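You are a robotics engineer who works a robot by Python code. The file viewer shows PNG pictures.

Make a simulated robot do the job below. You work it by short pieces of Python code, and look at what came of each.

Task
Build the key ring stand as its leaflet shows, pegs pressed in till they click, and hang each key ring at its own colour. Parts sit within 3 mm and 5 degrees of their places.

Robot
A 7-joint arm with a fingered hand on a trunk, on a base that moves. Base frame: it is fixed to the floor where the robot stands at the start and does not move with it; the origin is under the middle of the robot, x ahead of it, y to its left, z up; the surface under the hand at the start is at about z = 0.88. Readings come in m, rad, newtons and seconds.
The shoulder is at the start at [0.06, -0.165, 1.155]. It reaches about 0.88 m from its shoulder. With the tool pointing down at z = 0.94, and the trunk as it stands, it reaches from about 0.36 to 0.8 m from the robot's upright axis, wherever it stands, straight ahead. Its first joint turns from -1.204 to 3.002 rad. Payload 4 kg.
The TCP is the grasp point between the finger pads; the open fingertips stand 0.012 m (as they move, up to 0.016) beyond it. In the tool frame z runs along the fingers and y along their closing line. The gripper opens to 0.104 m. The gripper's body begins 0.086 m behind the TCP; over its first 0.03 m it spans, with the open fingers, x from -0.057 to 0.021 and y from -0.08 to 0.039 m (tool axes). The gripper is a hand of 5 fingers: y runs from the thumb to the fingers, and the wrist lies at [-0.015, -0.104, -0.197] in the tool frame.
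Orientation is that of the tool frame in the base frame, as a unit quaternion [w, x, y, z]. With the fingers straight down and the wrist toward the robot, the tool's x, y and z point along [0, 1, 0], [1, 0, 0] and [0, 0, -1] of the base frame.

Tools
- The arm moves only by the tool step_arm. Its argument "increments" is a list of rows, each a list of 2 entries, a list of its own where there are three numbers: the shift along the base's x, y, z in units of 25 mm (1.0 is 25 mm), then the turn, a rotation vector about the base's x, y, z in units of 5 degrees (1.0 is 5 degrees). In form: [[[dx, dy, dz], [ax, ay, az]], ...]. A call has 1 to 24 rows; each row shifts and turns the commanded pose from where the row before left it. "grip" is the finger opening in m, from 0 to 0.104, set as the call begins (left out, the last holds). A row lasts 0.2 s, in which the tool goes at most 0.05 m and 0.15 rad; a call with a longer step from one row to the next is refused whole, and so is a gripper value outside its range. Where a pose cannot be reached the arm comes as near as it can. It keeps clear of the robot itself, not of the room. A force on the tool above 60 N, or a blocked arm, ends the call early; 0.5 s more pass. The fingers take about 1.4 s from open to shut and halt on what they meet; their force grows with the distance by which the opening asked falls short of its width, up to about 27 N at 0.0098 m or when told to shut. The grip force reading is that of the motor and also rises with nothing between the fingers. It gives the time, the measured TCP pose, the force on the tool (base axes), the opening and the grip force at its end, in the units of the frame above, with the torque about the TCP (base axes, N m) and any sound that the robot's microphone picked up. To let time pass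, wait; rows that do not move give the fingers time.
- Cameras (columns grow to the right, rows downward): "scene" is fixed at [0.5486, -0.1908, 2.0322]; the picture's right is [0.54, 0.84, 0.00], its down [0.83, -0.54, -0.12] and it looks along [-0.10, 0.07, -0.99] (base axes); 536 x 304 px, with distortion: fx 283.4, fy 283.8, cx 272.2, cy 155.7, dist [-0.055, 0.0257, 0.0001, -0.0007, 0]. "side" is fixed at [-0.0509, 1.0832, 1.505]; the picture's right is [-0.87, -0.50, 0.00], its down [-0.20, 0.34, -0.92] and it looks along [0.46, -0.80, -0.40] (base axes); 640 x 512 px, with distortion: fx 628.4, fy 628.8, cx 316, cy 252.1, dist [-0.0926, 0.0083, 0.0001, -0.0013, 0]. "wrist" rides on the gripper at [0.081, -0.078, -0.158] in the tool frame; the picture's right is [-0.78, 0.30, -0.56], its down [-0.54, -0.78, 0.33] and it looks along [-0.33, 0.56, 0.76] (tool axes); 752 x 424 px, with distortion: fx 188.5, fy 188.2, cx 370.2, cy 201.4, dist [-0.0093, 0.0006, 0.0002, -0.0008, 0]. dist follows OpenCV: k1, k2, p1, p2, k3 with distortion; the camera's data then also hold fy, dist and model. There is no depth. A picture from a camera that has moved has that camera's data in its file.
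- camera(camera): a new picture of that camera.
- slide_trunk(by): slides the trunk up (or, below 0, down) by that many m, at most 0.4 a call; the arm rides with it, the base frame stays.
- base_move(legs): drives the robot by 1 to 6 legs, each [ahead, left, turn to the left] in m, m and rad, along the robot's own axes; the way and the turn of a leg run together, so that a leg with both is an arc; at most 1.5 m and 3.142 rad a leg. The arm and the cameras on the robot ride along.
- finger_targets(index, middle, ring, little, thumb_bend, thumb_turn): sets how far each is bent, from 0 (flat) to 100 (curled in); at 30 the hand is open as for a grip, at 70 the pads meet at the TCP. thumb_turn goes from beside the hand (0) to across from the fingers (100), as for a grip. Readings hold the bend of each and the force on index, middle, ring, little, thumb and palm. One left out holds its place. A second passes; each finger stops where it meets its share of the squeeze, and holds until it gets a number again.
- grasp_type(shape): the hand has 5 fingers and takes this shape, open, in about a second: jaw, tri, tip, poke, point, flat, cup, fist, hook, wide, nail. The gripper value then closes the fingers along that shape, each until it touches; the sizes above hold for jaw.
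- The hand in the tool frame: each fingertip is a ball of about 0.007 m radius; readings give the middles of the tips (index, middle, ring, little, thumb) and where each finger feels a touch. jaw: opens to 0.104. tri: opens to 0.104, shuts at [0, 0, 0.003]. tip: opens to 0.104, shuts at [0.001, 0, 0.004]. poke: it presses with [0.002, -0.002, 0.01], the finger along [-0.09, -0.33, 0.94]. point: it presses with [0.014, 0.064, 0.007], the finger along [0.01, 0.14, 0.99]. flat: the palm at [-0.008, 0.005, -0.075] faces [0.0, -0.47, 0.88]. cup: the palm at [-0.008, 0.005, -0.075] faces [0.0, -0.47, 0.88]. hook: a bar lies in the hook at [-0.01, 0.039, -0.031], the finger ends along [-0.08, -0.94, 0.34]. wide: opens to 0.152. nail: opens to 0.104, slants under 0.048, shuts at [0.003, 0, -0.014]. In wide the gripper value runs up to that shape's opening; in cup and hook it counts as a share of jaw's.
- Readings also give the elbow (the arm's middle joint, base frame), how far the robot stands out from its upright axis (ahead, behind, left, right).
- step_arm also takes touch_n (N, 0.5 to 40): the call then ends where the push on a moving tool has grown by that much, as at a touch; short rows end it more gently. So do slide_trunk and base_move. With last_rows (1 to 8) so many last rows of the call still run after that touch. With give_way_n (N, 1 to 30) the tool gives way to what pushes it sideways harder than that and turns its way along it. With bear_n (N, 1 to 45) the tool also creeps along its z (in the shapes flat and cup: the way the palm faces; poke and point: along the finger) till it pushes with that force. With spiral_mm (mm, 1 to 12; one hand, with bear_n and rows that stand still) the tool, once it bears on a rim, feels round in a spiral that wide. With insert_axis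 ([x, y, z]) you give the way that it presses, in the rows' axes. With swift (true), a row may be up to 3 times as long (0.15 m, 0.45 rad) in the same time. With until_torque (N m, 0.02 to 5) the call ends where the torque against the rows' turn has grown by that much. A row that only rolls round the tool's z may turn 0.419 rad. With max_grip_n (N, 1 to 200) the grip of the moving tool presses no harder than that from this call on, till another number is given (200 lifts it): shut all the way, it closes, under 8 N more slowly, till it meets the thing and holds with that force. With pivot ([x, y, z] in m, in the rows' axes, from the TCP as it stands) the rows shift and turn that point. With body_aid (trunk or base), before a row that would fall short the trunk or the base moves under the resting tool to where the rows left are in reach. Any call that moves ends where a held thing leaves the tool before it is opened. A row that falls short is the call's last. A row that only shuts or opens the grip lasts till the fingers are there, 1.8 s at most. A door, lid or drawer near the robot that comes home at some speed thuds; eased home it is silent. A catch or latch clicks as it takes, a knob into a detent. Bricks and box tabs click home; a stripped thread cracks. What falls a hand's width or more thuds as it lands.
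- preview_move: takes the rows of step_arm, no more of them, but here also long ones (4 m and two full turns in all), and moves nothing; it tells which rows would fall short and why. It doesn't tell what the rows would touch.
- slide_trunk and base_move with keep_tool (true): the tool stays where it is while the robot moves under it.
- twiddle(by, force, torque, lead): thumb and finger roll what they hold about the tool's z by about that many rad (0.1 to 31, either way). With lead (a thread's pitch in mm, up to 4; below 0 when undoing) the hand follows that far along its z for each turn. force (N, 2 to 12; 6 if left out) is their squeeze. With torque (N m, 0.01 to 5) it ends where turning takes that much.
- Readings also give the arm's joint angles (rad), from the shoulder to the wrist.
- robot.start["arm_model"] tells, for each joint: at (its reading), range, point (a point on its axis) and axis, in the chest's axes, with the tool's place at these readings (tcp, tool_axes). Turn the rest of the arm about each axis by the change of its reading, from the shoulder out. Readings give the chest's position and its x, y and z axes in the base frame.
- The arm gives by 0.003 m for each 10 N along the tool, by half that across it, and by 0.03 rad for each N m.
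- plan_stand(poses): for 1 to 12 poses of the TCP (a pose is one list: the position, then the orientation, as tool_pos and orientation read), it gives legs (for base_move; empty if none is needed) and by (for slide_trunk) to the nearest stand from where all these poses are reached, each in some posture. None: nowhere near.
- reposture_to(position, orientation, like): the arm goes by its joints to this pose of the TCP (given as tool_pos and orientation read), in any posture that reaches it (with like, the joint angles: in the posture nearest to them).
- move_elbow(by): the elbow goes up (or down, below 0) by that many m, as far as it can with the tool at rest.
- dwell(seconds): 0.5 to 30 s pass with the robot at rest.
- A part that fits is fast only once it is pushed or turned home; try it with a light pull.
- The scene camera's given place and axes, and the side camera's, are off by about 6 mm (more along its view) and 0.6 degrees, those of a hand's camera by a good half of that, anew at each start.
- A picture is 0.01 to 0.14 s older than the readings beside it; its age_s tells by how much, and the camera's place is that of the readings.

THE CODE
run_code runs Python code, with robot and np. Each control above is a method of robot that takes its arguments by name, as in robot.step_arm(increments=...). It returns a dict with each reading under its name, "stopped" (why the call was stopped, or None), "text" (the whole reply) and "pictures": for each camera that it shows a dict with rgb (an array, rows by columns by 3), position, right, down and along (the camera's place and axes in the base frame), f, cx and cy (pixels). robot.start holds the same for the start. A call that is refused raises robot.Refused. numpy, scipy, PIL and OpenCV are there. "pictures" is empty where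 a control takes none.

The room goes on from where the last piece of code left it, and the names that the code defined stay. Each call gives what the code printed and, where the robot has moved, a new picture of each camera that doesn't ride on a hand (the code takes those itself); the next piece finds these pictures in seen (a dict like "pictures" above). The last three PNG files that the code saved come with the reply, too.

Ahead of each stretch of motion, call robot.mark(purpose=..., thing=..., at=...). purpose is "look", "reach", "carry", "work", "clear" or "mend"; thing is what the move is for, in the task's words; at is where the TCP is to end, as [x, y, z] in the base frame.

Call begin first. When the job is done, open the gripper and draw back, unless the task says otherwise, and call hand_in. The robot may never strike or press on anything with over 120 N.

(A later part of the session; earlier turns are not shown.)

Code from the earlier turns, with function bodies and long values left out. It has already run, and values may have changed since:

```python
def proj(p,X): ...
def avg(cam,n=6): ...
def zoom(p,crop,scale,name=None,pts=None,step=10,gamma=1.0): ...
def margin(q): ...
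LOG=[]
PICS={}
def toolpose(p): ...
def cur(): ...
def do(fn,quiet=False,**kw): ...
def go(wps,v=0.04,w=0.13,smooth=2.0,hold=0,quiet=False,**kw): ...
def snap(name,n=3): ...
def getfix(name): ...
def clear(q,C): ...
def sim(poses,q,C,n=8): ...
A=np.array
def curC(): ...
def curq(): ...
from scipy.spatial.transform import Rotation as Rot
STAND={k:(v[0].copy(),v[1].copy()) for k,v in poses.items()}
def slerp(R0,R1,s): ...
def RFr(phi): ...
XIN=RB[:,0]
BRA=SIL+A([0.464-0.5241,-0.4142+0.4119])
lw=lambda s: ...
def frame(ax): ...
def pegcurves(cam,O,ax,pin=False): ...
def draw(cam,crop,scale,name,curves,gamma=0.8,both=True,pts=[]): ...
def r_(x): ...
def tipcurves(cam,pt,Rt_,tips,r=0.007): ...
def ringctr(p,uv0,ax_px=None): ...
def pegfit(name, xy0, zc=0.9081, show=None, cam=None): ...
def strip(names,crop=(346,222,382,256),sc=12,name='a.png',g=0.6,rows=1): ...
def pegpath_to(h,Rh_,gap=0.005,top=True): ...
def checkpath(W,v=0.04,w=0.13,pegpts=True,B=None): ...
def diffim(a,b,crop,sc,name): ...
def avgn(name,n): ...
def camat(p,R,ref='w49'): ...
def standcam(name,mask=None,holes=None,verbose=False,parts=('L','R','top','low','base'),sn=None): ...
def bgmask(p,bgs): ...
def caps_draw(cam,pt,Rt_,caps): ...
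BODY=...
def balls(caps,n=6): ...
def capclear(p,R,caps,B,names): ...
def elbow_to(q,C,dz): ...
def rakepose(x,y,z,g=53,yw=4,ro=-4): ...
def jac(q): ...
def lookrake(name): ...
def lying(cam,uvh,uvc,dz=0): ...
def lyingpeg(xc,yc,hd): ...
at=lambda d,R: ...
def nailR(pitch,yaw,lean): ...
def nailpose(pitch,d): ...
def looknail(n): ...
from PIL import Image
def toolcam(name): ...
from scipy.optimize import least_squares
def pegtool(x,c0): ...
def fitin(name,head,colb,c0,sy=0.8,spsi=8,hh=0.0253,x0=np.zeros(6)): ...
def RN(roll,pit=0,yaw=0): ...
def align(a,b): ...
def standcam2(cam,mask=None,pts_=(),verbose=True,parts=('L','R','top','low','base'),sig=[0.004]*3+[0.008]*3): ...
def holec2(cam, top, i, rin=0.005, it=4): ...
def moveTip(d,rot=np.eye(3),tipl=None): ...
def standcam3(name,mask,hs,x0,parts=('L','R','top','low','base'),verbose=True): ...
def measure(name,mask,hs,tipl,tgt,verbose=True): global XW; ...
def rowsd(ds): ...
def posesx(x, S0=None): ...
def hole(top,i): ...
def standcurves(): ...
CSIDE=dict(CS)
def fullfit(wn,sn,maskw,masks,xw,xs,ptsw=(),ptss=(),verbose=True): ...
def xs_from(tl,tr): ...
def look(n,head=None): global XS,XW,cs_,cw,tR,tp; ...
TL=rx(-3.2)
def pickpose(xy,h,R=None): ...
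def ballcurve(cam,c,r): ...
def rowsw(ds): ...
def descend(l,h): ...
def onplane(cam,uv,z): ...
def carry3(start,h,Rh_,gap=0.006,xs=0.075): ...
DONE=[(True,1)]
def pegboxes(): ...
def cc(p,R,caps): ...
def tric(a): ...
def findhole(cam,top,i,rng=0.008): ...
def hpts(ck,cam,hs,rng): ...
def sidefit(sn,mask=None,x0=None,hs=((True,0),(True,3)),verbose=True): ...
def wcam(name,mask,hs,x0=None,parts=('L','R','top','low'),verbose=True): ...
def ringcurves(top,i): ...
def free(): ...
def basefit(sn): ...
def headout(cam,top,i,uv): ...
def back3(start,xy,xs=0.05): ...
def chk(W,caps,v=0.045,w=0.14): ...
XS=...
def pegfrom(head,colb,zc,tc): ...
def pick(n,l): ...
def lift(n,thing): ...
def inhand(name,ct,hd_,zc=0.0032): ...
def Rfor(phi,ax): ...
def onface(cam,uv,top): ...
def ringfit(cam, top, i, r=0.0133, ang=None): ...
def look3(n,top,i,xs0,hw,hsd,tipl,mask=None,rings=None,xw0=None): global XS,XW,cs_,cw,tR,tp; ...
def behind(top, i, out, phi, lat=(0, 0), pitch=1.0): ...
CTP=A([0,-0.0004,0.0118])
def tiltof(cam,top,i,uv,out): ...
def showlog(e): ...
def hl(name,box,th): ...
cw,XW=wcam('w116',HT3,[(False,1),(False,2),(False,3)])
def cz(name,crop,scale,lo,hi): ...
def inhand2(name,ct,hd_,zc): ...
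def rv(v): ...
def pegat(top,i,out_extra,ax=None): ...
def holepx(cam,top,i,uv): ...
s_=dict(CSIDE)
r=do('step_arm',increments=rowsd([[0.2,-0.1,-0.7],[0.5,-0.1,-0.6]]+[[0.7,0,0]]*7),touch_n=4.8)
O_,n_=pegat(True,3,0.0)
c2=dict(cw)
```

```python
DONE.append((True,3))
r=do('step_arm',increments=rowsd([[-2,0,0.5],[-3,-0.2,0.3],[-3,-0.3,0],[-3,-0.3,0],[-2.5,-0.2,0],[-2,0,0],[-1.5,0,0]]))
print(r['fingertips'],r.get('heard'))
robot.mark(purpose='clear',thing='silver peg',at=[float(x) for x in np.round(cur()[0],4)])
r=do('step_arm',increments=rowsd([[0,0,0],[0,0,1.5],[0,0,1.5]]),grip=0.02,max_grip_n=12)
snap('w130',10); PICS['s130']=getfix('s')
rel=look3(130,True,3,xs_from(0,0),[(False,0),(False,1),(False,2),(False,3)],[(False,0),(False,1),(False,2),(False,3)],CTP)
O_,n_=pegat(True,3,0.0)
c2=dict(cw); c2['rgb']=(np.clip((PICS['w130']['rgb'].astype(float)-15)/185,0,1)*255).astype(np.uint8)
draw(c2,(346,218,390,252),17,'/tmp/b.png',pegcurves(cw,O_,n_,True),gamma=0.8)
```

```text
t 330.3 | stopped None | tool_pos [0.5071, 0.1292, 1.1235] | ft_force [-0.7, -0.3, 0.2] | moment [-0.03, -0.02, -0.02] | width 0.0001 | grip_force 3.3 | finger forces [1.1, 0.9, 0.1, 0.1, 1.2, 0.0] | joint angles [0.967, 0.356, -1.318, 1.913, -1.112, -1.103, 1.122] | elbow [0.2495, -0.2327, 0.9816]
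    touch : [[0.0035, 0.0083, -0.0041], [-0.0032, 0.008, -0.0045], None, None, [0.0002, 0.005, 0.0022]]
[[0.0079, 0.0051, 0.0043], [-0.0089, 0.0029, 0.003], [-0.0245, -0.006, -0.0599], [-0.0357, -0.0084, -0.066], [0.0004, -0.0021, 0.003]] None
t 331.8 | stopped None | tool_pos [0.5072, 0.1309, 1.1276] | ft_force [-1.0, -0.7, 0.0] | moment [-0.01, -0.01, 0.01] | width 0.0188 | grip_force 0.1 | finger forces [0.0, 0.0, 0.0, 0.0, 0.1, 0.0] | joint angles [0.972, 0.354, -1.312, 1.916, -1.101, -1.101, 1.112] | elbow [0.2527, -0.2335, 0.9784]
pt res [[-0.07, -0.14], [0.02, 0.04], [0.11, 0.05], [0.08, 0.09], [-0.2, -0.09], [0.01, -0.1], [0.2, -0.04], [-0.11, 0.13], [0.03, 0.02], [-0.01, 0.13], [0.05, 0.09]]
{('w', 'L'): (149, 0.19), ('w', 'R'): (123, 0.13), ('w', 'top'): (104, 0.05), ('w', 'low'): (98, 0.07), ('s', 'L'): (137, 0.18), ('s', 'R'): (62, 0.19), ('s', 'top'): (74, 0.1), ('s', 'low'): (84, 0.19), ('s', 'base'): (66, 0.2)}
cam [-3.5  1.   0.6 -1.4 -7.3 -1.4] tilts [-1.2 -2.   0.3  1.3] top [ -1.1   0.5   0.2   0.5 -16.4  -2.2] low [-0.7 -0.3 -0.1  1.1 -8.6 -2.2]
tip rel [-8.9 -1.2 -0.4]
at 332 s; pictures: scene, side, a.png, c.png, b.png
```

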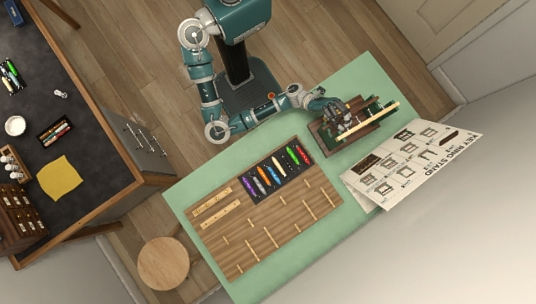

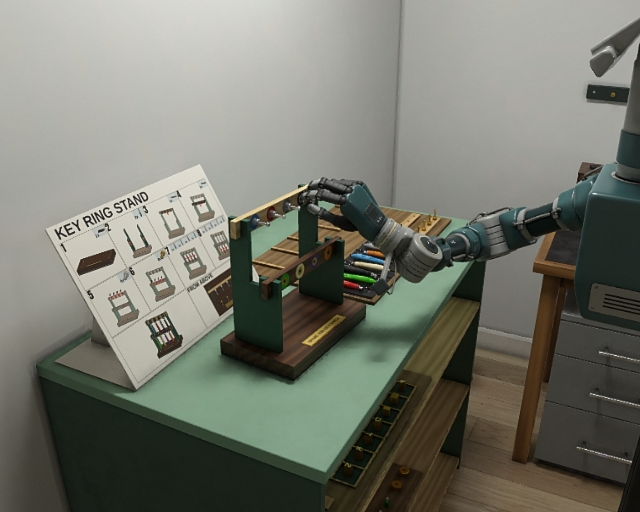

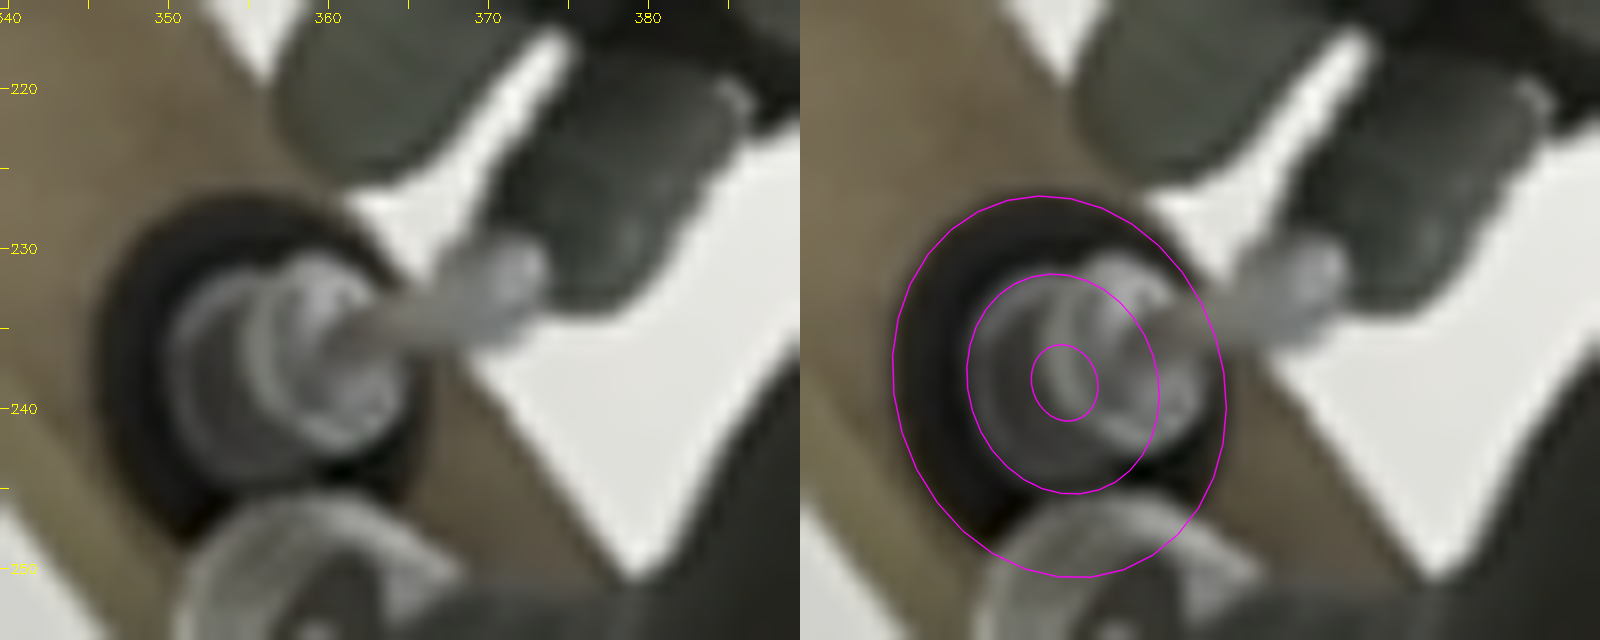

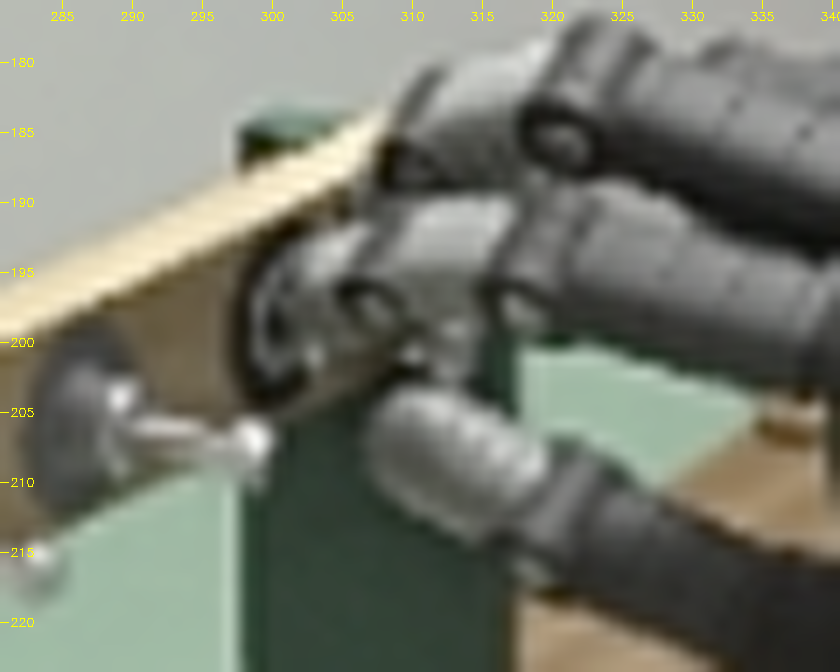

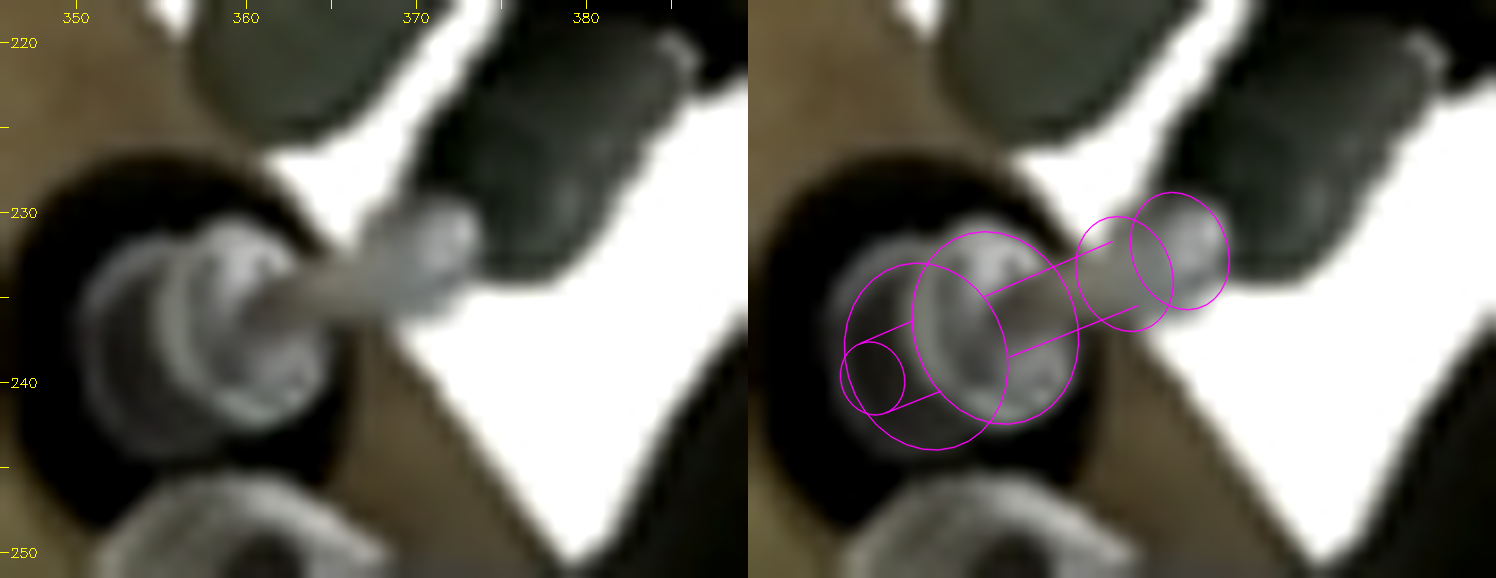

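```python
snap('w130b',16); c2=dict(cw); c2['rgb']=PICS['w130b']['rgb']
ims=[]
for i in range(3):
    O_,n_=pegat(True,i,0.0); u=np.round(proj(cw,O_+n_*0.012)).astype(int)
    draw(c2,(u[0]-19,u[1]-19,u[0]+21,u[1]+17),14,'/tmp/t.png',pegcurves(cw,O_,n_,False)+ringcurves(True,i),gamma=0.75); ims.append(np.array(Image.open('/tmp/t.png')))
    print(i,proj(cw,O_+n_*0.0268))
Image.fromarray(np.vstack(ims)).save('/tmp/a.png')
s_=dict(CSIDE); s_['rgb']=avg('side',16)['rgb']
cv=[]
for i in range(3): O_,n_=pegat(True,i,0.0); cv+=pegcurves(s_,O_,n_,False); print(i,proj(s_,O_+n_*0.0268))
draw(s_,(246,196,304,232),14,'/tmp/c.png',cv,gamma=0.8)
```

```text
0 [279.6907 110.8305]
1 [310.398  152.4479]
2 [340.4222 193.1339]
0 [266.6981 224.4561]
1 [283.1747 216.0453]
2 [298.5649 208.1962]
at 332 s; pictures: t.png, a.png, c.png
```

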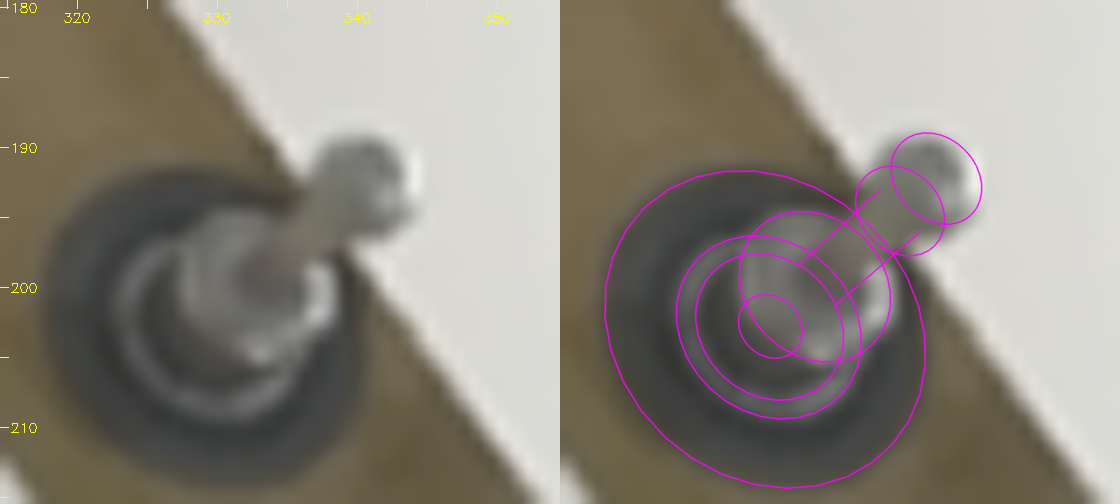

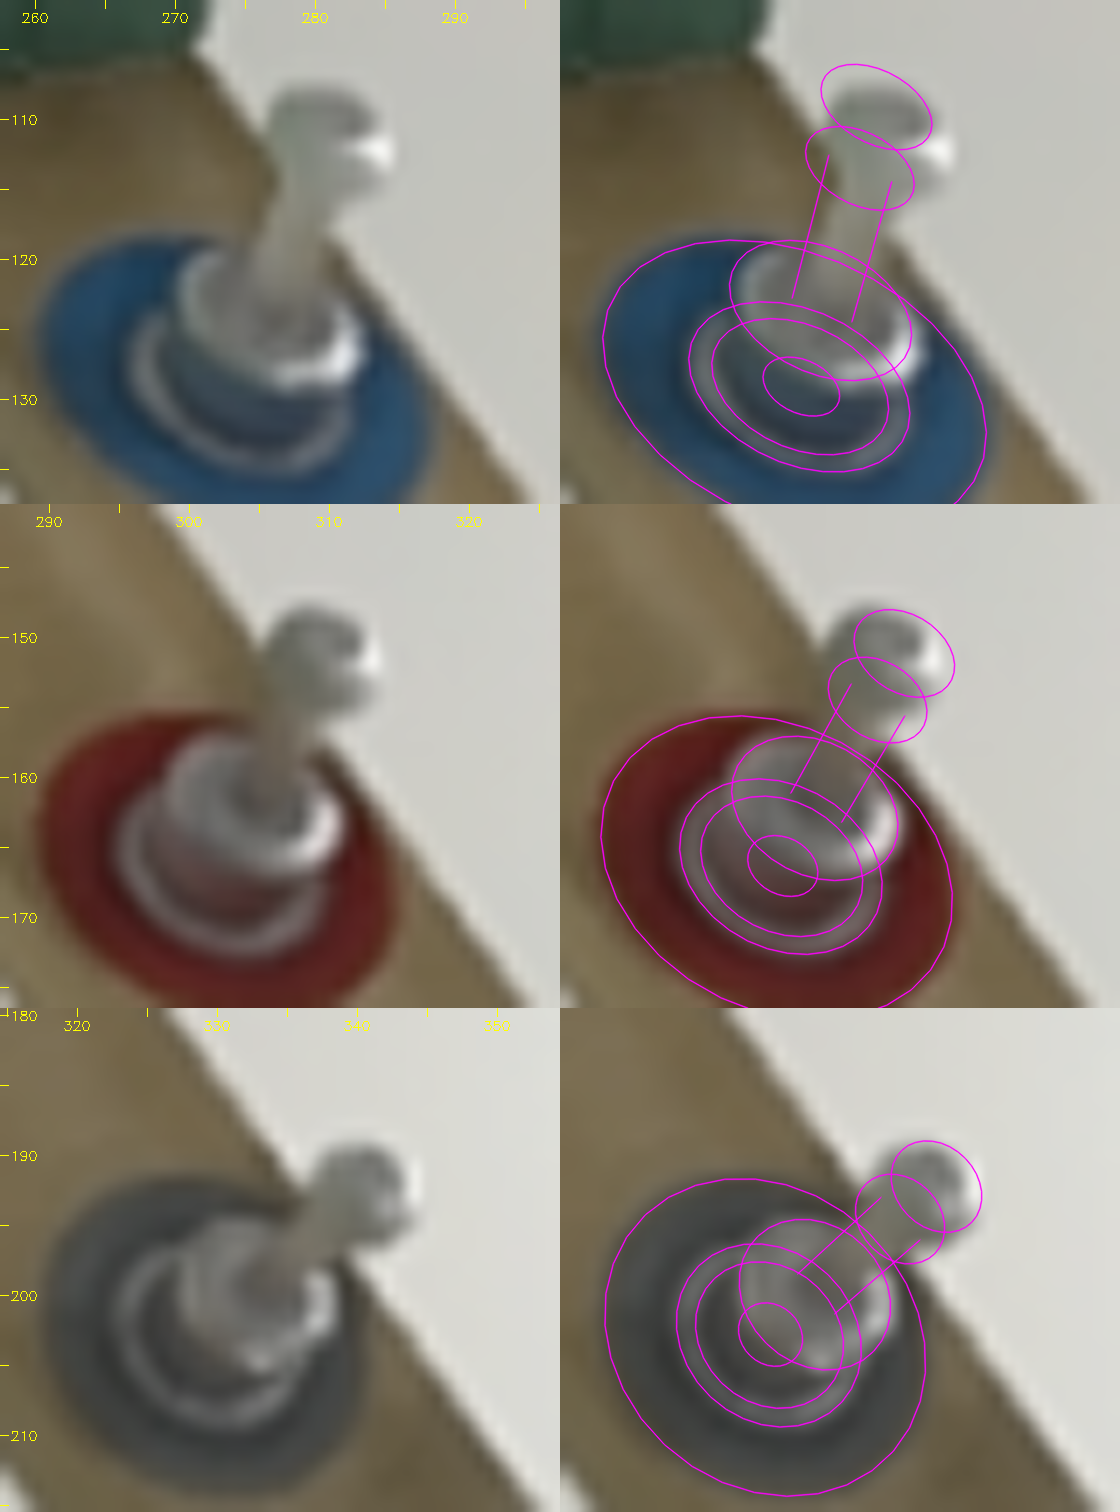

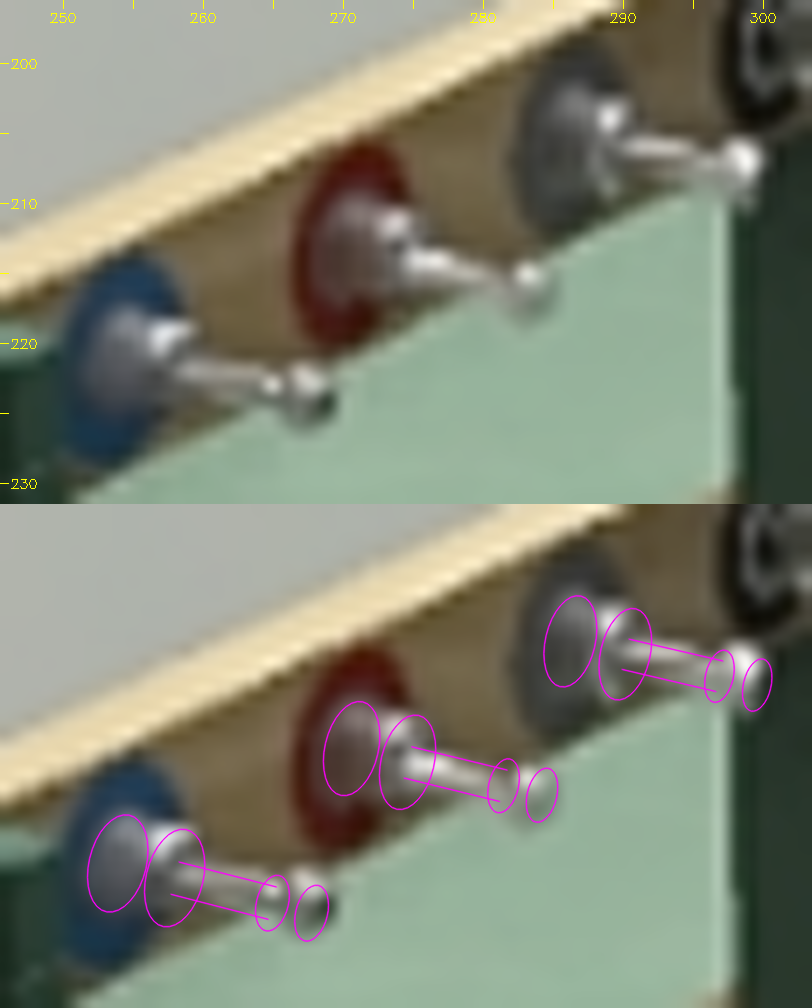

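```python
def tilt2(top,i,obs,out=0.0268):
    R=STAND['top' if top else 'low'][1]; h=hole(top,i)
    f=lambda x:np.concatenate([(proj(c_,h+R[:,2]*out+R[:,0]*x[0]+R[:,1]*x[1])-A(uv)) for c_,uv in obs])
    s=least_squares(f,[0,0],x_scale=0.001); print(i,'head y,z',np.round(s.x*1000,1),'tilt',round(np.degrees(np.hypot(*s.x)/out),1),'res',np.round(s.fun,2))
tilt2(True,0,[(cw,(281.0,112.2)),(s_,(267.3,223.7))]); tilt2(True,0,[(cw,(281.0,112.2))]); tilt2(True,0,[(s_,(267.3,223.7))])
tilt2(True,1,[(cw,(309.3,151.9)),(s_,(283.0,216.2))])
tilt2(True,2,[(cw,(340.3,192.9)),(s_,(298.3,207.8))])
# older views of blue
for n in ['w117','w121','w123','w125']:
    print(n, np.round(toolpose(PICS[n])[0],3))
```

```text
0 head y,z [-1.6  0.4] tilt 3.6 res [ 0.13 -0.03 -0.04  0.23]
0 head y,z [-1.6  0.3] tilt 3.5 res [ 0. -0.]
0 head y,z [-1.7  0.8] tilt 4.1 res [ 0. -0.]
1 head y,z [ 0.8 -0.5] tilt 2.1 res [ 0.15 -0.02 -0.1   0.25]
2 head y,z [0.3 0.3] tilt 0.8 res [ 0.14 -0.12  0.18  0.3 ]
w117 [0.503 0.131 1.128]
w121 [0.521 0.13  1.126]
w123 [0.509 0.13  1.127]
w125 [0.499 0.13  1.127]
at 332 s; pictures: none, as the robot has not moved
```

```python
print(type(LOG[0][0]),[type(x) for x in LOG[0]])
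for e in LOG[:100]:
    r_=[x for x in e if isinstance(x,dict) and 'width' in x][0]
    R_=Rot.from_quat(np.roll(r_['orientation'],-1)).as_matrix()
    kw=[x for x in e if isinstance(x,dict) and 'width' not in x]
    kw={k:v for k,v in (kw[0] if kw else {}).items() if k!='increments'}
    print(r_['t'],e[0] if isinstance(e[0],str) else '',kw,r_['shape'],'w',r_['width'],'g',r_['grip_force'],np.round(r_['tool_pos'],3).tolist(),'z',np.round(R_[:,2],1).tolist(),'x',np.round(R_[:,0],1).tolist(),'F',r_['ft_force'],r_.get('heard') or '')
```

```text
.0, -0.0] F [0.6, -0.3, 0.3] 
96.9 step_arm {'grip': 0.043} tri w 0.0431 g 0.0 [0.614, -0.387, 0.905] z [0.0, 0.0, -1.0] x [-0.1, 1.0, -0.0] F [0.2, 0.0, -0.6] 
98.3 step_arm {'grip': 0.015} tri w 0.0223 g 24.1 [0.614, -0.387, 0.905] z [0.0, 0.0, -1.0] x [-0.1, 1.0, -0.0] F [0.0, 0.3, -0.5] 
102.4 step_arm {} tri w 0.0222 g 20.4 [0.478, -0.147, 1.095] z [0.8, -0.1, -0.6] x [-0.6, -0.2, -0.7] F [-0.4, 0.3, -1.1] 
106.9 step_arm {} tri w 0.022 g 20.0 [0.467, 0.205, 1.079] z [1.0, -0.0, -0.0] x [-0.0, -1.0, 0.0] F [0.0, 1.3, -0.7] 
108.3 step_arm {} tri w 0.0219 g 19.9 [0.475, 0.203, 1.064] z [1.0, -0.0, -0.0] x [-0.0, -1.0, -0.0] F [-0.3, 0.2, 0.0] 
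109.6 step_arm {'touch_n': 3} tri w 0.0219 g 19.2 [0.474, 0.205, 1.063] z [1.0, -0.0, -0.0] x [-0.0, -1.0, -0.0] F [0.0, 1.2, -0.5] 
111.5 step_arm {'touch_n': 3.5} tri w 0.0217 g 19.2 [0.472, 0.205, 1.051] z [1.0, -0.1, -0.0] x [-0.1, -1.0, -0.0] F [-0.8, 0.2, -0.7] 
113.7 step_arm {'touch_n': 3.5} tri w 0.0227 g 21.3 [0.473, 0.206, 1.048] z [1.0, -0.1, -0.0] x [-0.1, -1.0, 0.0] F [0.0, -0.2, -1.0] 
117.2 step_arm {'touch_n': 4} tri w 0.0219 g 20.4 [0.472, 0.206, 1.031] z [1.0, -0.1, -0.0] x [-0.1, -1.0, -0.0] F [-1.0, 0.5, 0.1] 
118.8 step_arm {'grip': 0.05} tri w 0.0496 g 0.1 [0.473, 0.206, 1.031] z [1.0, -0.1, -0.0] x [-0.1, -1.0, -0.0] F [0.1, -0.3, -0.1] 
122.8 step_arm {} tri w 0.0496 g 0.0 [0.494, -0.153, 1.032] z [0.7, -0.1, -0.7] x [-0.7, 0.1, -0.7] F [0.1, -0.3, 0.5] 
126.3 step_arm {} tri w 0.0496 g 0.0 [0.523, -0.342, 0.958] z [-0.0, 0.0, -1.0] x [0.4, 0.9, 0.0] F [-0.6, -0.4, 0.6] 
127.2 grasp_type {'shape': 'tip'} tip w 0.1028 g 0.2 [0.523, -0.342, 0.958] z [-0.0, 0.0, -1.0] x [0.4, 0.9, 0.0] F [0.3, 0.1, 0.3] 
129.4 step_arm {'grip': 0.02} tip w 0.0207 g 0.0 [0.523, -0.342, 0.916] z [-0.0, 0.0, -1.0] x [0.4, 0.9, 0.0] F [0.1, 0.0, -0.8] 
130.9 step_arm {'grip': 0.0, 'max_grip_n': 15} tip w 0.0017 g 10.1 [0.524, -0.342, 0.917] z [-0.0, 0.0, -1.0] x [0.4, 0.9, 0.0] F [2.5, 0.0, 1.3] 
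132.2 step_arm {} tip w 0.0 g 11.3 [0.523, -0.34, 0.924] z [-0.0, 0.0, -1.0] x [0.4, 0.9, 0.0] F [0.1, -0.1, 0.6] 
133.4 step_arm {'grip': 0.024} tip w 0.0224 g 0.0 [0.523, -0.34, 0.924] z [-0.0, 0.0, -1.0] x [0.4, 0.9, 0.0] F [0.7, 0.5, 0.4] 
135.4 step_arm {} tip w 0.0228 g 0.0 [0.525, -0.343, 0.916] z [-0.0, 0.0, -1.0] x [0.4, 0.9, 0.0] F [0.3, 0.1, 0.7] 
137.6 step_arm {'grip': 0.0, 'max_grip_n': 15} tip w 0.0002 g 7.0 [0.525, -0.343, 0.917] z [-0.0, 0.0, -1.0] x [0.4, 0.9, 0.0] F [0.5, 0.8, 0.5] 
139.8 step_arm {} tip w 0.003 g 7.2 [0.525, -0.344, 0.957] z [-0.0, 0.0, -1.0] x [0.4, 0.9, 0.0] F [-0.1, -0.1, -0.4] 
141.3 dwell {'seconds': 1.5} tip w 0.003 g 6.8 [0.525, -0.344, 0.957] z [-0.0, 0.0, -1.0] x [0.4, 0.9, 0.0] F [0.0, -0.4, -0.4] 
141.8 dwell {'seconds': 0.5} tip w 0.003 g 6.9 [0.525, -0.344, 0.957] z [-0.0, 0.0, -1.0] x [0.4, 0.9, 0.0] F [-0.2, 0.4, 0.0] 
142.3 dwell {'seconds': 0.5} tip w 0.003 g 6.9 [0.525, -0.344, 0.957] z [-0.0, 0.0, -1.0] x [0.4, 0.9, 0.0] F [-0.6, -0.2, -0.4] 
142.8 dwell {'seconds': 0.5} tip w 0.003 g 6.4 [0.525, -0.344, 0.957] z [-0.0, 0.0, -1.0] x [0.4, 0.9, 0.0] F [-0.1, 0.4, -0.9] 
147.5 step_arm {} tip w 0.0004 g 9.8 [0.497, 0.276, 1.13] z [1.0, -0.0, 0.0] x [0.0, 1.0, -0.2] F [0.0, 1.0, -0.2] thud
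148.5 dwell {'seconds': 1.0} tip w 0.0 g 15.5 [0.497, 0.276, 1.13] z [1.0, -0.0, 0.0] x [0.0, 1.0, -0.2] F [0.1, -0.2, 0.2] 
150.8 step_arm {'grip': 0.024} tip w 0.0264 g 0.1 [0.436, 0.098, 1.086] z [0.8, -0.0, -0.6] x [-0.0, 1.0, -0.1] F [0.2, -0.3, -0.1] 
152.4 grasp_type {'shape': 'hook'} hook w 0.04 g 0.0 [0.436, 0.098, 1.086] z [0.8, -0.0, -0.6] x [-0.0, 1.0, -0.1] F [0.1, -0.7, 0.0] 
155.4 step_arm {} hook w 0.0397 g 0.1 [0.468, 0.217, 0.907] z [0.6, -0.0, -0.8] x [-0.1, 1.0, -0.1] F [0.4, 0.1, 0.9] 
157.5 step_arm {} hook w 0.0397 g 0.1 [0.532, 0.221, 0.901] z [0.6, -0.0, -0.8] x [-0.1, 1.0, -0.1] F [-0.3, 0.6, 0.1] 
159.1 step_arm {'touch_n': 2.5} hook w 0.0397 g 0.0 [0.533, 0.221, 0.889] z [0.6, -0.0, -0.8] x [-0.1, 1.0, -0.1] F [-0.1, -0.1, 1.7] 
161.6 step_arm {'touch_n': 4} hook w 0.0397 g 0.0 [0.507, 0.22, 0.891] z [0.6, -0.0, -0.8] x [-0.1, 1.0, -0.1] F [0.6, -0.4, 4.2] 
163.4 step_arm {} hook w 0.0397 g 0.2 [0.517, 0.204, 0.89] z [0.6, -0.1, -0.8] x [-0.1, 1.0, -0.2] F [0.3, 0.0, 1.0] 
164.6 step_arm {'touch_n': 1.5} hook w 0.0397 g 0.1 [0.517, 0.204, 0.89] z [0.6, -0.1, -0.8] x [-0.1, 1.0, -0.2] F [0.4, 0.2, 0.8] 
167.6 step_arm {'touch_n': 4} hook w 0.0397 g 0.0 [0.478, 0.206, 0.89] z [0.6, -0.1, -0.8] x [-0.1, 1.0, -0.2] F [-0.2, 0.0, 1.1] 
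170.9 step_arm {'touch_n': 4} hook w 0.0397 g 0.0 [0.442, 0.204, 0.889] z [0.6, -0.1, -0.8] x [-0.1, 1.0, -0.2] F [0.7, -0.2, 1.5] 
173.1 step_arm {} hook w 0.0397 g 0.0 [0.398, 0.208, 0.95] z [0.3, -0.0, -1.0] x [-0.1, 1.0, -0.1] F [0.5, -0.2, -0.3] 
174.0 grasp_type {'shape': 'nail'} nail w 0.0975 g 0.0 [0.398, 0.208, 0.95] z [0.3, -0.0, -1.0] x [-0.1, 1.0, -0.1] F [-0.8, 0.6, 0.2] 
176.5 step_arm {'grip': 0.02} nail w 0.0202 g 0.1 [0.437, 0.21, 0.929] z [0.3, -0.0, -1.0] x [-0.1, 1.0, -0.1] F [-0.9, -0.4, 0.0] 
178.3 step_arm {'touch_n': 3} nail w 0.02 g 0.1 [0.45, 0.21, 0.91] z [0.1, -0.0, -1.0] x [-0.1, 1.0, -0.1] F [-0.2, 1.1, -0.7] 
179.8 step_arm {'touch_n': 2.5} nail w 0.02 g 0.1 [0.452, 0.21, 0.907] z [0.1, -0.0, -1.0] x [-0.1, 1.0, -0.1] F [-1.4, -0.8, 2.6] 
182.3 step_arm {'grip': 0.0, 'max_grip_n': 5, 'bear_n': 3} nail w 0.0001 g 5.2 [0.451, 0.211, 0.906] z [0.1, -0.0, -1.0] x [-0.1, 1.0, -0.1] F [0.9, 0.3, 2.0] 
184.0 step_arm {} nail w 0.0001 g 4.9 [0.433, 0.209, 0.923] z [0.3, -0.0, -1.0] x [-0.1, 1.0, -0.1] F [-0.4, 0.5, -0.8] 
187.7 step_arm {} nail w 0.0001 g 5.1 [0.501, 0.234, 1.115] z [-0.1, 0.2, -1.0] x [-1.0, 0.2, 0.1] F [-0.3, 0.2, 0.6] 
188.7 step_arm {} nail w 0.0001 g 4.8 [0.51, 0.232, 1.118] z [-0.1, 0.2, -1.0] x [-1.0, 0.1, 0.1] F [0.0, 0.8, 0.3] 
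191.5 step_arm {'touch_n': 2} nail w 0.0001 g 5.0 [0.518, 0.232, 1.12] z [-0.1, 0.2, -1.0] x [-1.0, 0.1, 0.1] F [-0.9, -0.2, 0.6] 
193.0 step_arm {'touch_n': 3} nail w 0.0001 g 4.8 [0.522, 0.233, 1.119] z [-0.1, 0.2, -1.0] x [-1.0, 0.1, 0.1] F [-3.6, 0.4, 0.7] 
195.0 step_arm {'touch_n': 6} nail w 0.0001 g 4.5 [0.526, 0.231, 1.12] z [-0.1, 0.2, -1.0] x [-1.0, 0.1, 0.1] F [-5.5, 1.3, -1.4] 
196.6 step_arm {'touch_n': 8} nail w 0.0001 g 4.8 [0.531, 0.231, 1.121] z [-0.1, 0.2, -1.0] x [-1.0, 0.1, 0.1] F [-7.2, 0.3, 1.0] snap
198.1 step_arm {} nail w 0.0001 g 2.8 [0.518, 0.232, 1.12] z [-0.1, 0.2, -1.0] x [-1.0, 0.1, 0.1] F [1.1, -0.4, -0.3] 
199.7 step_arm {'grip': 0.016} nail w 0.0164 g 0.0 [0.517, 0.233, 1.121] z [-0.1, 0.2, -1.0] x [-1.0, 0.1, 0.1] F [0.7, -0.4, 2.1] 
201.2 step_arm {} nail w 0.0163 g 0.1 [0.47, 0.198, 1.146] z [-0.1, 0.2, -1.0] x [-0.9, 0.3, 0.1] F [0.3, -1.0, 0.6] 
202.1 grasp_type {'shape': 'tri'} tri w 0.0954 g 0.1 [0.47, 0.198, 1.146] z [-0.1, 0.2, -1.0] x [-0.9, 0.3, 0.1] F [-0.7, -0.7, -0.1] 
206.9 step_arm {'grip': 0.02} tri w 0.0201 g 0.0 [0.524, -0.39, 0.927] z [0.0, -0.0, -1.0] x [0.4, 0.9, -0.0] F [0.6, -0.3, -0.3] 
209.6 step_arm {'touch_n': 1.5} tri w 0.0199 g 0.1 [0.525, -0.39, 0.909] z [0.0, -0.0, -1.0] x [0.4, 0.9, -0.0] F [0.0, 0.3, 2.3] 
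210.1 step_arm {} tri w 0.0204 g 0.0 [0.525, -0.39, 0.91] z [0.0, -0.0, -1.0] x [0.4, 0.9, -0.0] F [0.0, -0.6, 1.3] 
211.0 step_arm {'grip': 0.0, 'max_grip_n': 12} tri w 0.0015 g 6.4 [0.526, -0.39, 0.909] z [0.0, -0.0, -1.0] x [0.4, 0.9, -0.0] F [0.8, 0.0, 6.1] 
212.6 step_arm {} tri w 0.0028 g 10.7 [0.527, -0.39, 0.922] z [0.0, -0.0, -1.0] x [0.4, 0.9, 0.0] F [0.6, 0.4, -0.5] 
218.2 step_arm {} tri w 0.0036 g 11.7 [0.507, 0.275, 1.126] z [1.0, -0.0, 0.0] x [0.0, 0.9, -0.4] F [0.1, -0.1, -0.4] 
220.7 step_arm {'touch_n': 4} tri w 0.0032 g 11.4 [0.526, 0.273, 1.126] z [1.0, -0.0, 0.0] x [0.0, 0.9, -0.4] F [-3.4, -0.5, 1.1] 
222.7 step_arm {'touch_n': 10} tri w 0.0036 g 12.1 [0.53, 0.274, 1.128] z [1.0, -0.0, 0.1] x [0.0, 0.9, -0.4] F [-6.8, 0.3, 0.5] 
224.1 step_arm {'touch_n': 6} tri w 0.0037 g 12.2 [0.534, 0.275, 1.128] z [1.0, -0.0, 0.0] x [0.0, 0.9, -0.4] F [-8.9, -0.8, -0.3]
at 332 s; pictures: none, as the robot has not moved
```

```python
STAND.update(posesx(XS))
D0=list(DONE)
for i in range(4):
    DONE[:]=D0+[(False,j) for j in range(i)]
    for phi in (-50,-60,-70,-80,-90,-105):
        R1=RFr(phi)@TL
        e=hole(False,i)-R1@A([0,0.0,0.014])          # fingertips near the face
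        e2=hole(False,i)-XIN*0.0135-R1@CTP            # open, behind the collar
        a=cc(e,R1,BODY+tric(0.010)); b=cc(e,R1,BODY+tric(0.0177))
        ps=[(cur()[0]+(e-cur()[0])*k/10,slerp(cur()[1],R1,k/10)) for k in range(11)]
        o=sim(ps,curq(),curC(),n=3)
        qe=o[0][-1]
        print(i,phi,'shut',{k:a[k] for k in('sides','base','table','pegs')},'open',{k:b[k] for k in('sides','pegs')},'margin',round(margin(qe),2),np.round(clear(qe,curC()),3),np.round(qe,2))
DONE[:]=D0
```

```text
0 -50 shut {'sides': 5.9, 'base': 72.8, 'table': 3.0, 'pegs': 80.5} open {'sides': 0.4, 'pegs': 76.4} margin 0.46 [0.01  0.09  0.162] [ 0.96  0.06 -1.54  1.69 -1.06 -1.09  0.73]
0 -60 shut {'sides': 6.1, 'base': 78.8, 'table': 8.1, 'pegs': 80.9} open {'sides': -0.2, 'pegs': 77.8} margin 0.49 [0.015 0.09  0.162] [ 1.03  0.09 -1.57  1.75 -0.89 -1.07  0.54]
0 -70 shut {'sides': 6.5, 'base': 85.5, 'table': 16.9, 'pegs': 81.6} open {'sides': -0.1, 'pegs': 79.8} margin 0.5 [0.023 0.091 0.163] [ 1.11  0.1  -1.6   1.8  -0.7  -1.07  0.36]
0 -80 shut {'sides': 7.4, 'base': 92.6, 'table': 29.2, 'pegs': 82.7} open {'sides': 0.5, 'pegs': 82.3} margin 0.51 [0.034 0.093 0.164] [ 1.21  0.11 -1.63  1.83 -0.51 -1.09  0.2 ]
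0 -90 shut {'sides': 8.6, 'base': 100.0, 'table': 44.6, 'pegs': 84.1} open {'sides': 1.8, 'pegs': 85.1} margin 0.5 [0.048 0.095 0.167] [ 1.31  0.1  -1.67  1.85 -0.31 -1.11  0.05]
0 -105 shut {'sides': 6.8, 'base': 94.9, 'table': 72.4, 'pegs': 86.8} open {'sides': 0.0, 'pegs': 88.5} margin 0.47 [0.073 0.096 0.166] [ 1.47  0.06 -1.73  1.85 -0.02 -1.15 -0.14]
1 -50 shut {'sides': 50.8, 'base': 72.7, 'table': 2.9, 'pegs': 15.2} open {'sides': 46.2, 'pegs': 11.5} margin 0.6 [0.01  0.09  0.155] [ 0.95  0.2  -1.54  1.83 -1.07 -1.09  0.74]
1 -60 shut {'sides': 50.2, 'base': 78.8, 'table': 8.0, 'pegs': 14.4} open {'sides': 45.2, 'pegs': 9.6} margin 0.63 [0.015 0.09  0.157] [ 1.02  0.23 -1.57  1.88 -0.9  -1.06  0.55]
1 -70 shut {'sides': 50.2, 'base': 85.5, 'table': 16.9, 'pegs': 14.3} open {'sides': 44.9, 'pegs': 9.2} margin 0.59 [0.022 0.091 0.158] [ 1.11  0.25 -1.6   1.93 -0.71 -1.06  0.37]
1 -80 shut {'sides': 50.8, 'base': 92.6, 'table': 29.2, 'pegs': 14.8} open {'sides': 45.3, 'pegs': 9.5} margin 0.55 [0.034 0.093 0.16 ] [ 1.21  0.25 -1.64  1.96 -0.52 -1.08  0.21]
1 -90 shut {'sides': 51.9, 'base': 100.0, 'table': 44.5, 'pegs': 16.3} open {'sides': 46.4, 'pegs': 11.2} margin 0.53 [0.048 0.095 0.162] [ 1.32  0.24 -1.68  1.98 -0.32 -1.1   0.07]
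1 -105 shut {'sides': 50.3, 'base': 94.8, 'table': 72.3, 'pegs': 14.3} open {'sides': 44.8, 'pegs': 9.1} margin 0.52 [0.073 0.096 0.162] [ 1.48  0.2  -1.75  1.99 -0.04 -1.14 -0.12]
2 -50 shut {'sides': 50.6, 'base': 72.7, 'table': 2.9, 'pegs': 15.2} open {'sides': 46.1, 'pegs': 11.5} margin 0.57 [0.01  0.09  0.153] [ 0.94  0.34 -1.53  1.94 -1.08 -1.07  0.76]
2 -60 shut {'sides': 48.2, 'base': 78.7, 'table': 8.0, 'pegs': 14.4} open {'sides': 43.5, 'pegs': 9.6} margin 0.52 [0.015 0.09  0.154] [ 1.01  0.37 -1.56  2.   -0.92 -1.04  0.58]
2 -70 shut {'sides': 46.5, 'base': 85.4, 'table': 16.8, 'pegs': 14.3} open {'sides': 41.6, 'pegs': 9.2} margin 0.47 [0.022 0.091 0.156] [ 1.11  0.39 -1.6   2.04 -0.73 -1.03  0.4 ]
2 -80 shut {'sides': 45.5, 'base': 92.6, 'table': 29.2, 'pegs': 14.8} open {'sides': 40.5, 'pegs': 9.5} margin 0.44 [0.034 0.093 0.158] [ 1.21  0.4  -1.65  2.07 -0.54 -1.05  0.23]
2 -90 shut {'sides': 45.1, 'base': 99.9, 'table': 44.6, 'pegs': 16.3} open {'sides': 40.1, 'pegs': 11.2} margin 0.42 [0.047 0.095 0.16 ] [ 1.32  0.39 -1.7   2.1  -0.35 -1.07  0.08]
2 -105 shut {'sides': 45.9, 'base': 94.8, 'table': 72.4, 'pegs': 14.3} open {'sides': 40.9, 'pegs': 9.1} margin 0.41 [0.073 0.096 0.16 ] [ 1.5   0.35 -1.77  2.11 -0.06 -1.12 -0.11]
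3 -50 shut {'sides': 9.7, 'base': 72.7, 'table': 2.8, 'pegs': 15.2} open {'sides': 4.6, 'pegs': 11.5} margin 0.47 [0.01 0.09 0.15] [ 0.93  0.49 -1.52  2.04 -1.11 -1.04  0.81]
3 -60 shut {'sides': 8.3, 'base': 78.7, 'table': 8.1, 'pegs': 14.4} open {'sides': 2.6, 'pegs': 9.6} margin 0.42 [0.015 0.09  0.152] [ 1.01  0.52 -1.56  2.09 -0.95 -1.    0.62]
3 -70 shut {'sides': 7.3, 'base': 85.4, 'table': 17.1, 'pegs': 14.3} open {'sides': 1.2, 'pegs': 9.2} margin 0.38 [0.022 0.091 0.154] [ 1.1   0.54 -1.6   2.13 -0.77 -0.99  0.44]
3 -80 shut {'sides': 6.7, 'base': 92.5, 'table': 29.5, 'pegs': 14.8} open {'sides': 0.3, 'pegs': 9.5} margin 0.35 [0.033 0.094 0.156] [ 1.21  0.55 -1.65  2.17 -0.57 -0.99  0.27]
3 -90 shut {'sides': 6.5, 'base': 99.9, 'table': 45.0, 'pegs': 16.3} open {'sides': -0.0, 'pegs': 11.2} margin 0.32 [0.047 0.097 0.158] [ 1.33  0.54 -1.71  2.19 -0.38 -1.02  0.11]
3 -105 shut {'sides': 6.9, 'base': 94.7, 'table': 72.8, 'pegs': 14.3} open {'sides': 0.6, 'pegs': 9.1} margin 0.31 [0.073 0.097 0.158] [ 1.51  0.5  -1.79  2.21 -0.1  -1.06 -0.1 ]
at 332 s; pictures: none, as the robot has not moved
```

```python
Wb=back3(cur(),A(BRA[0])+A([-0.001,0.0008]))
Wb[1]=(A([0.44,0.02,1.115]),Wb[1][1]); Wb[2]=(A([0.452,-0.17,1.05]),Wb[2][1])
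oo,cl=chk(Wb,BODY+tric(0.0177))
if oo[1]<0.002 and oo[2]>0.05 and min(cl)>2:
    robot.mark(purpose='reach',thing='brass peg',at=[float(x) for x in np.round(Wb[-1][0],4)])
    r=go(Wb,v=0.045,w=0.14)
    p=snap('w131',6)
    zoom(p,(310,195,410,275),11,'/tmp/a.png',gamma=0.8,step=10)
    Image.fromarray(p['rgb'].astype(np.uint8)).resize((1504,848)).save('/tmp/b.png')
```

```text
19 err 0.0001 margin 0.06 [0.044 0.047 0.12 ] [ 0.63  1.22 -0.57  1.91  0.76 -1.34  0.97] elbow [ 0.066 -0.45   1.067]
[2.6, 0.2, 12.4, 41.0, 67.7, 95.1, 116.7, 142.7, 166.7, 156.8, 145.9, 132.4, 117.0, 101.8, 86.4, 69.8, 51.7, 38.5, 33.9]
at 332 s; pictures: none, as the robot has not moved
```

```python
p0,R0=cur()
Wb=back3(cur(),A(BRA[0])+A([-0.001,0.0008]))
Wb[0]=(p0-XIN*0.042+A([0,0.001,0]),R0,0.45)
Wb[1]=(A([0.452,0.02,1.12]),Wb[1][1]); Wb[2]=(A([0.465,-0.17,1.05]),Wb[2][1])
oo,cl=chk(Wb,BODY+tric(0.0177))
if oo[1]<0.002 and oo[2]>0.05 and min(cl)>2:
    robot.mark(purpose='reach',thing='brass peg',at=[float(x) for x in np.round(Wb[-1][0],4)])
    r=go(Wb,v=0.045,w=0.14)
    p=snap('w131',6)
    zoom(p,(310,195,410,275),11,'/tmp/a.png',gamma=0.8,step=10)
    Image.fromarray(p['rgb'].astype(np.uint8)).resize((1504,848)).save('/tmp/b.png')
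```

```text
19 err 0.0001 margin 0.10 [0.044 0.047 0.131] [ 0.64  1.22 -0.58  1.91  0.76 -1.33  0.97] elbow [ 0.066 -0.45   1.069]
[2.7, 3.3, 11.7, 27.5, 48.9, 77.1, 102.9, 132.1, 159.8, 160.8, 149.3, 135.6, 119.9, 104.1, 88.4, 71.4, 52.8, 38.8, 33.9]
t 336.2 | stopped None | tool_pos [0.4619, -0.3449, 0.9279] | ft_force [0.4, -0.7, -0.7] | moment [0.0, -0.02, 0.0] | width 0.0188 | grip_force 0.0 | finger forces [0.0, 0.1, 0.0, 0.0, 0.0, 0.0] | joint angles [0.654, 1.227, -0.597, 1.92, 0.761, -1.335, 0.986] | elbow [0.068, -0.4499, 1.0729]
   err mm [-0.2  1.1  0.1] deg [ 0.11 -0.12  0.16]
at 336 s; pictures: scene, side, a.png, b.png
```

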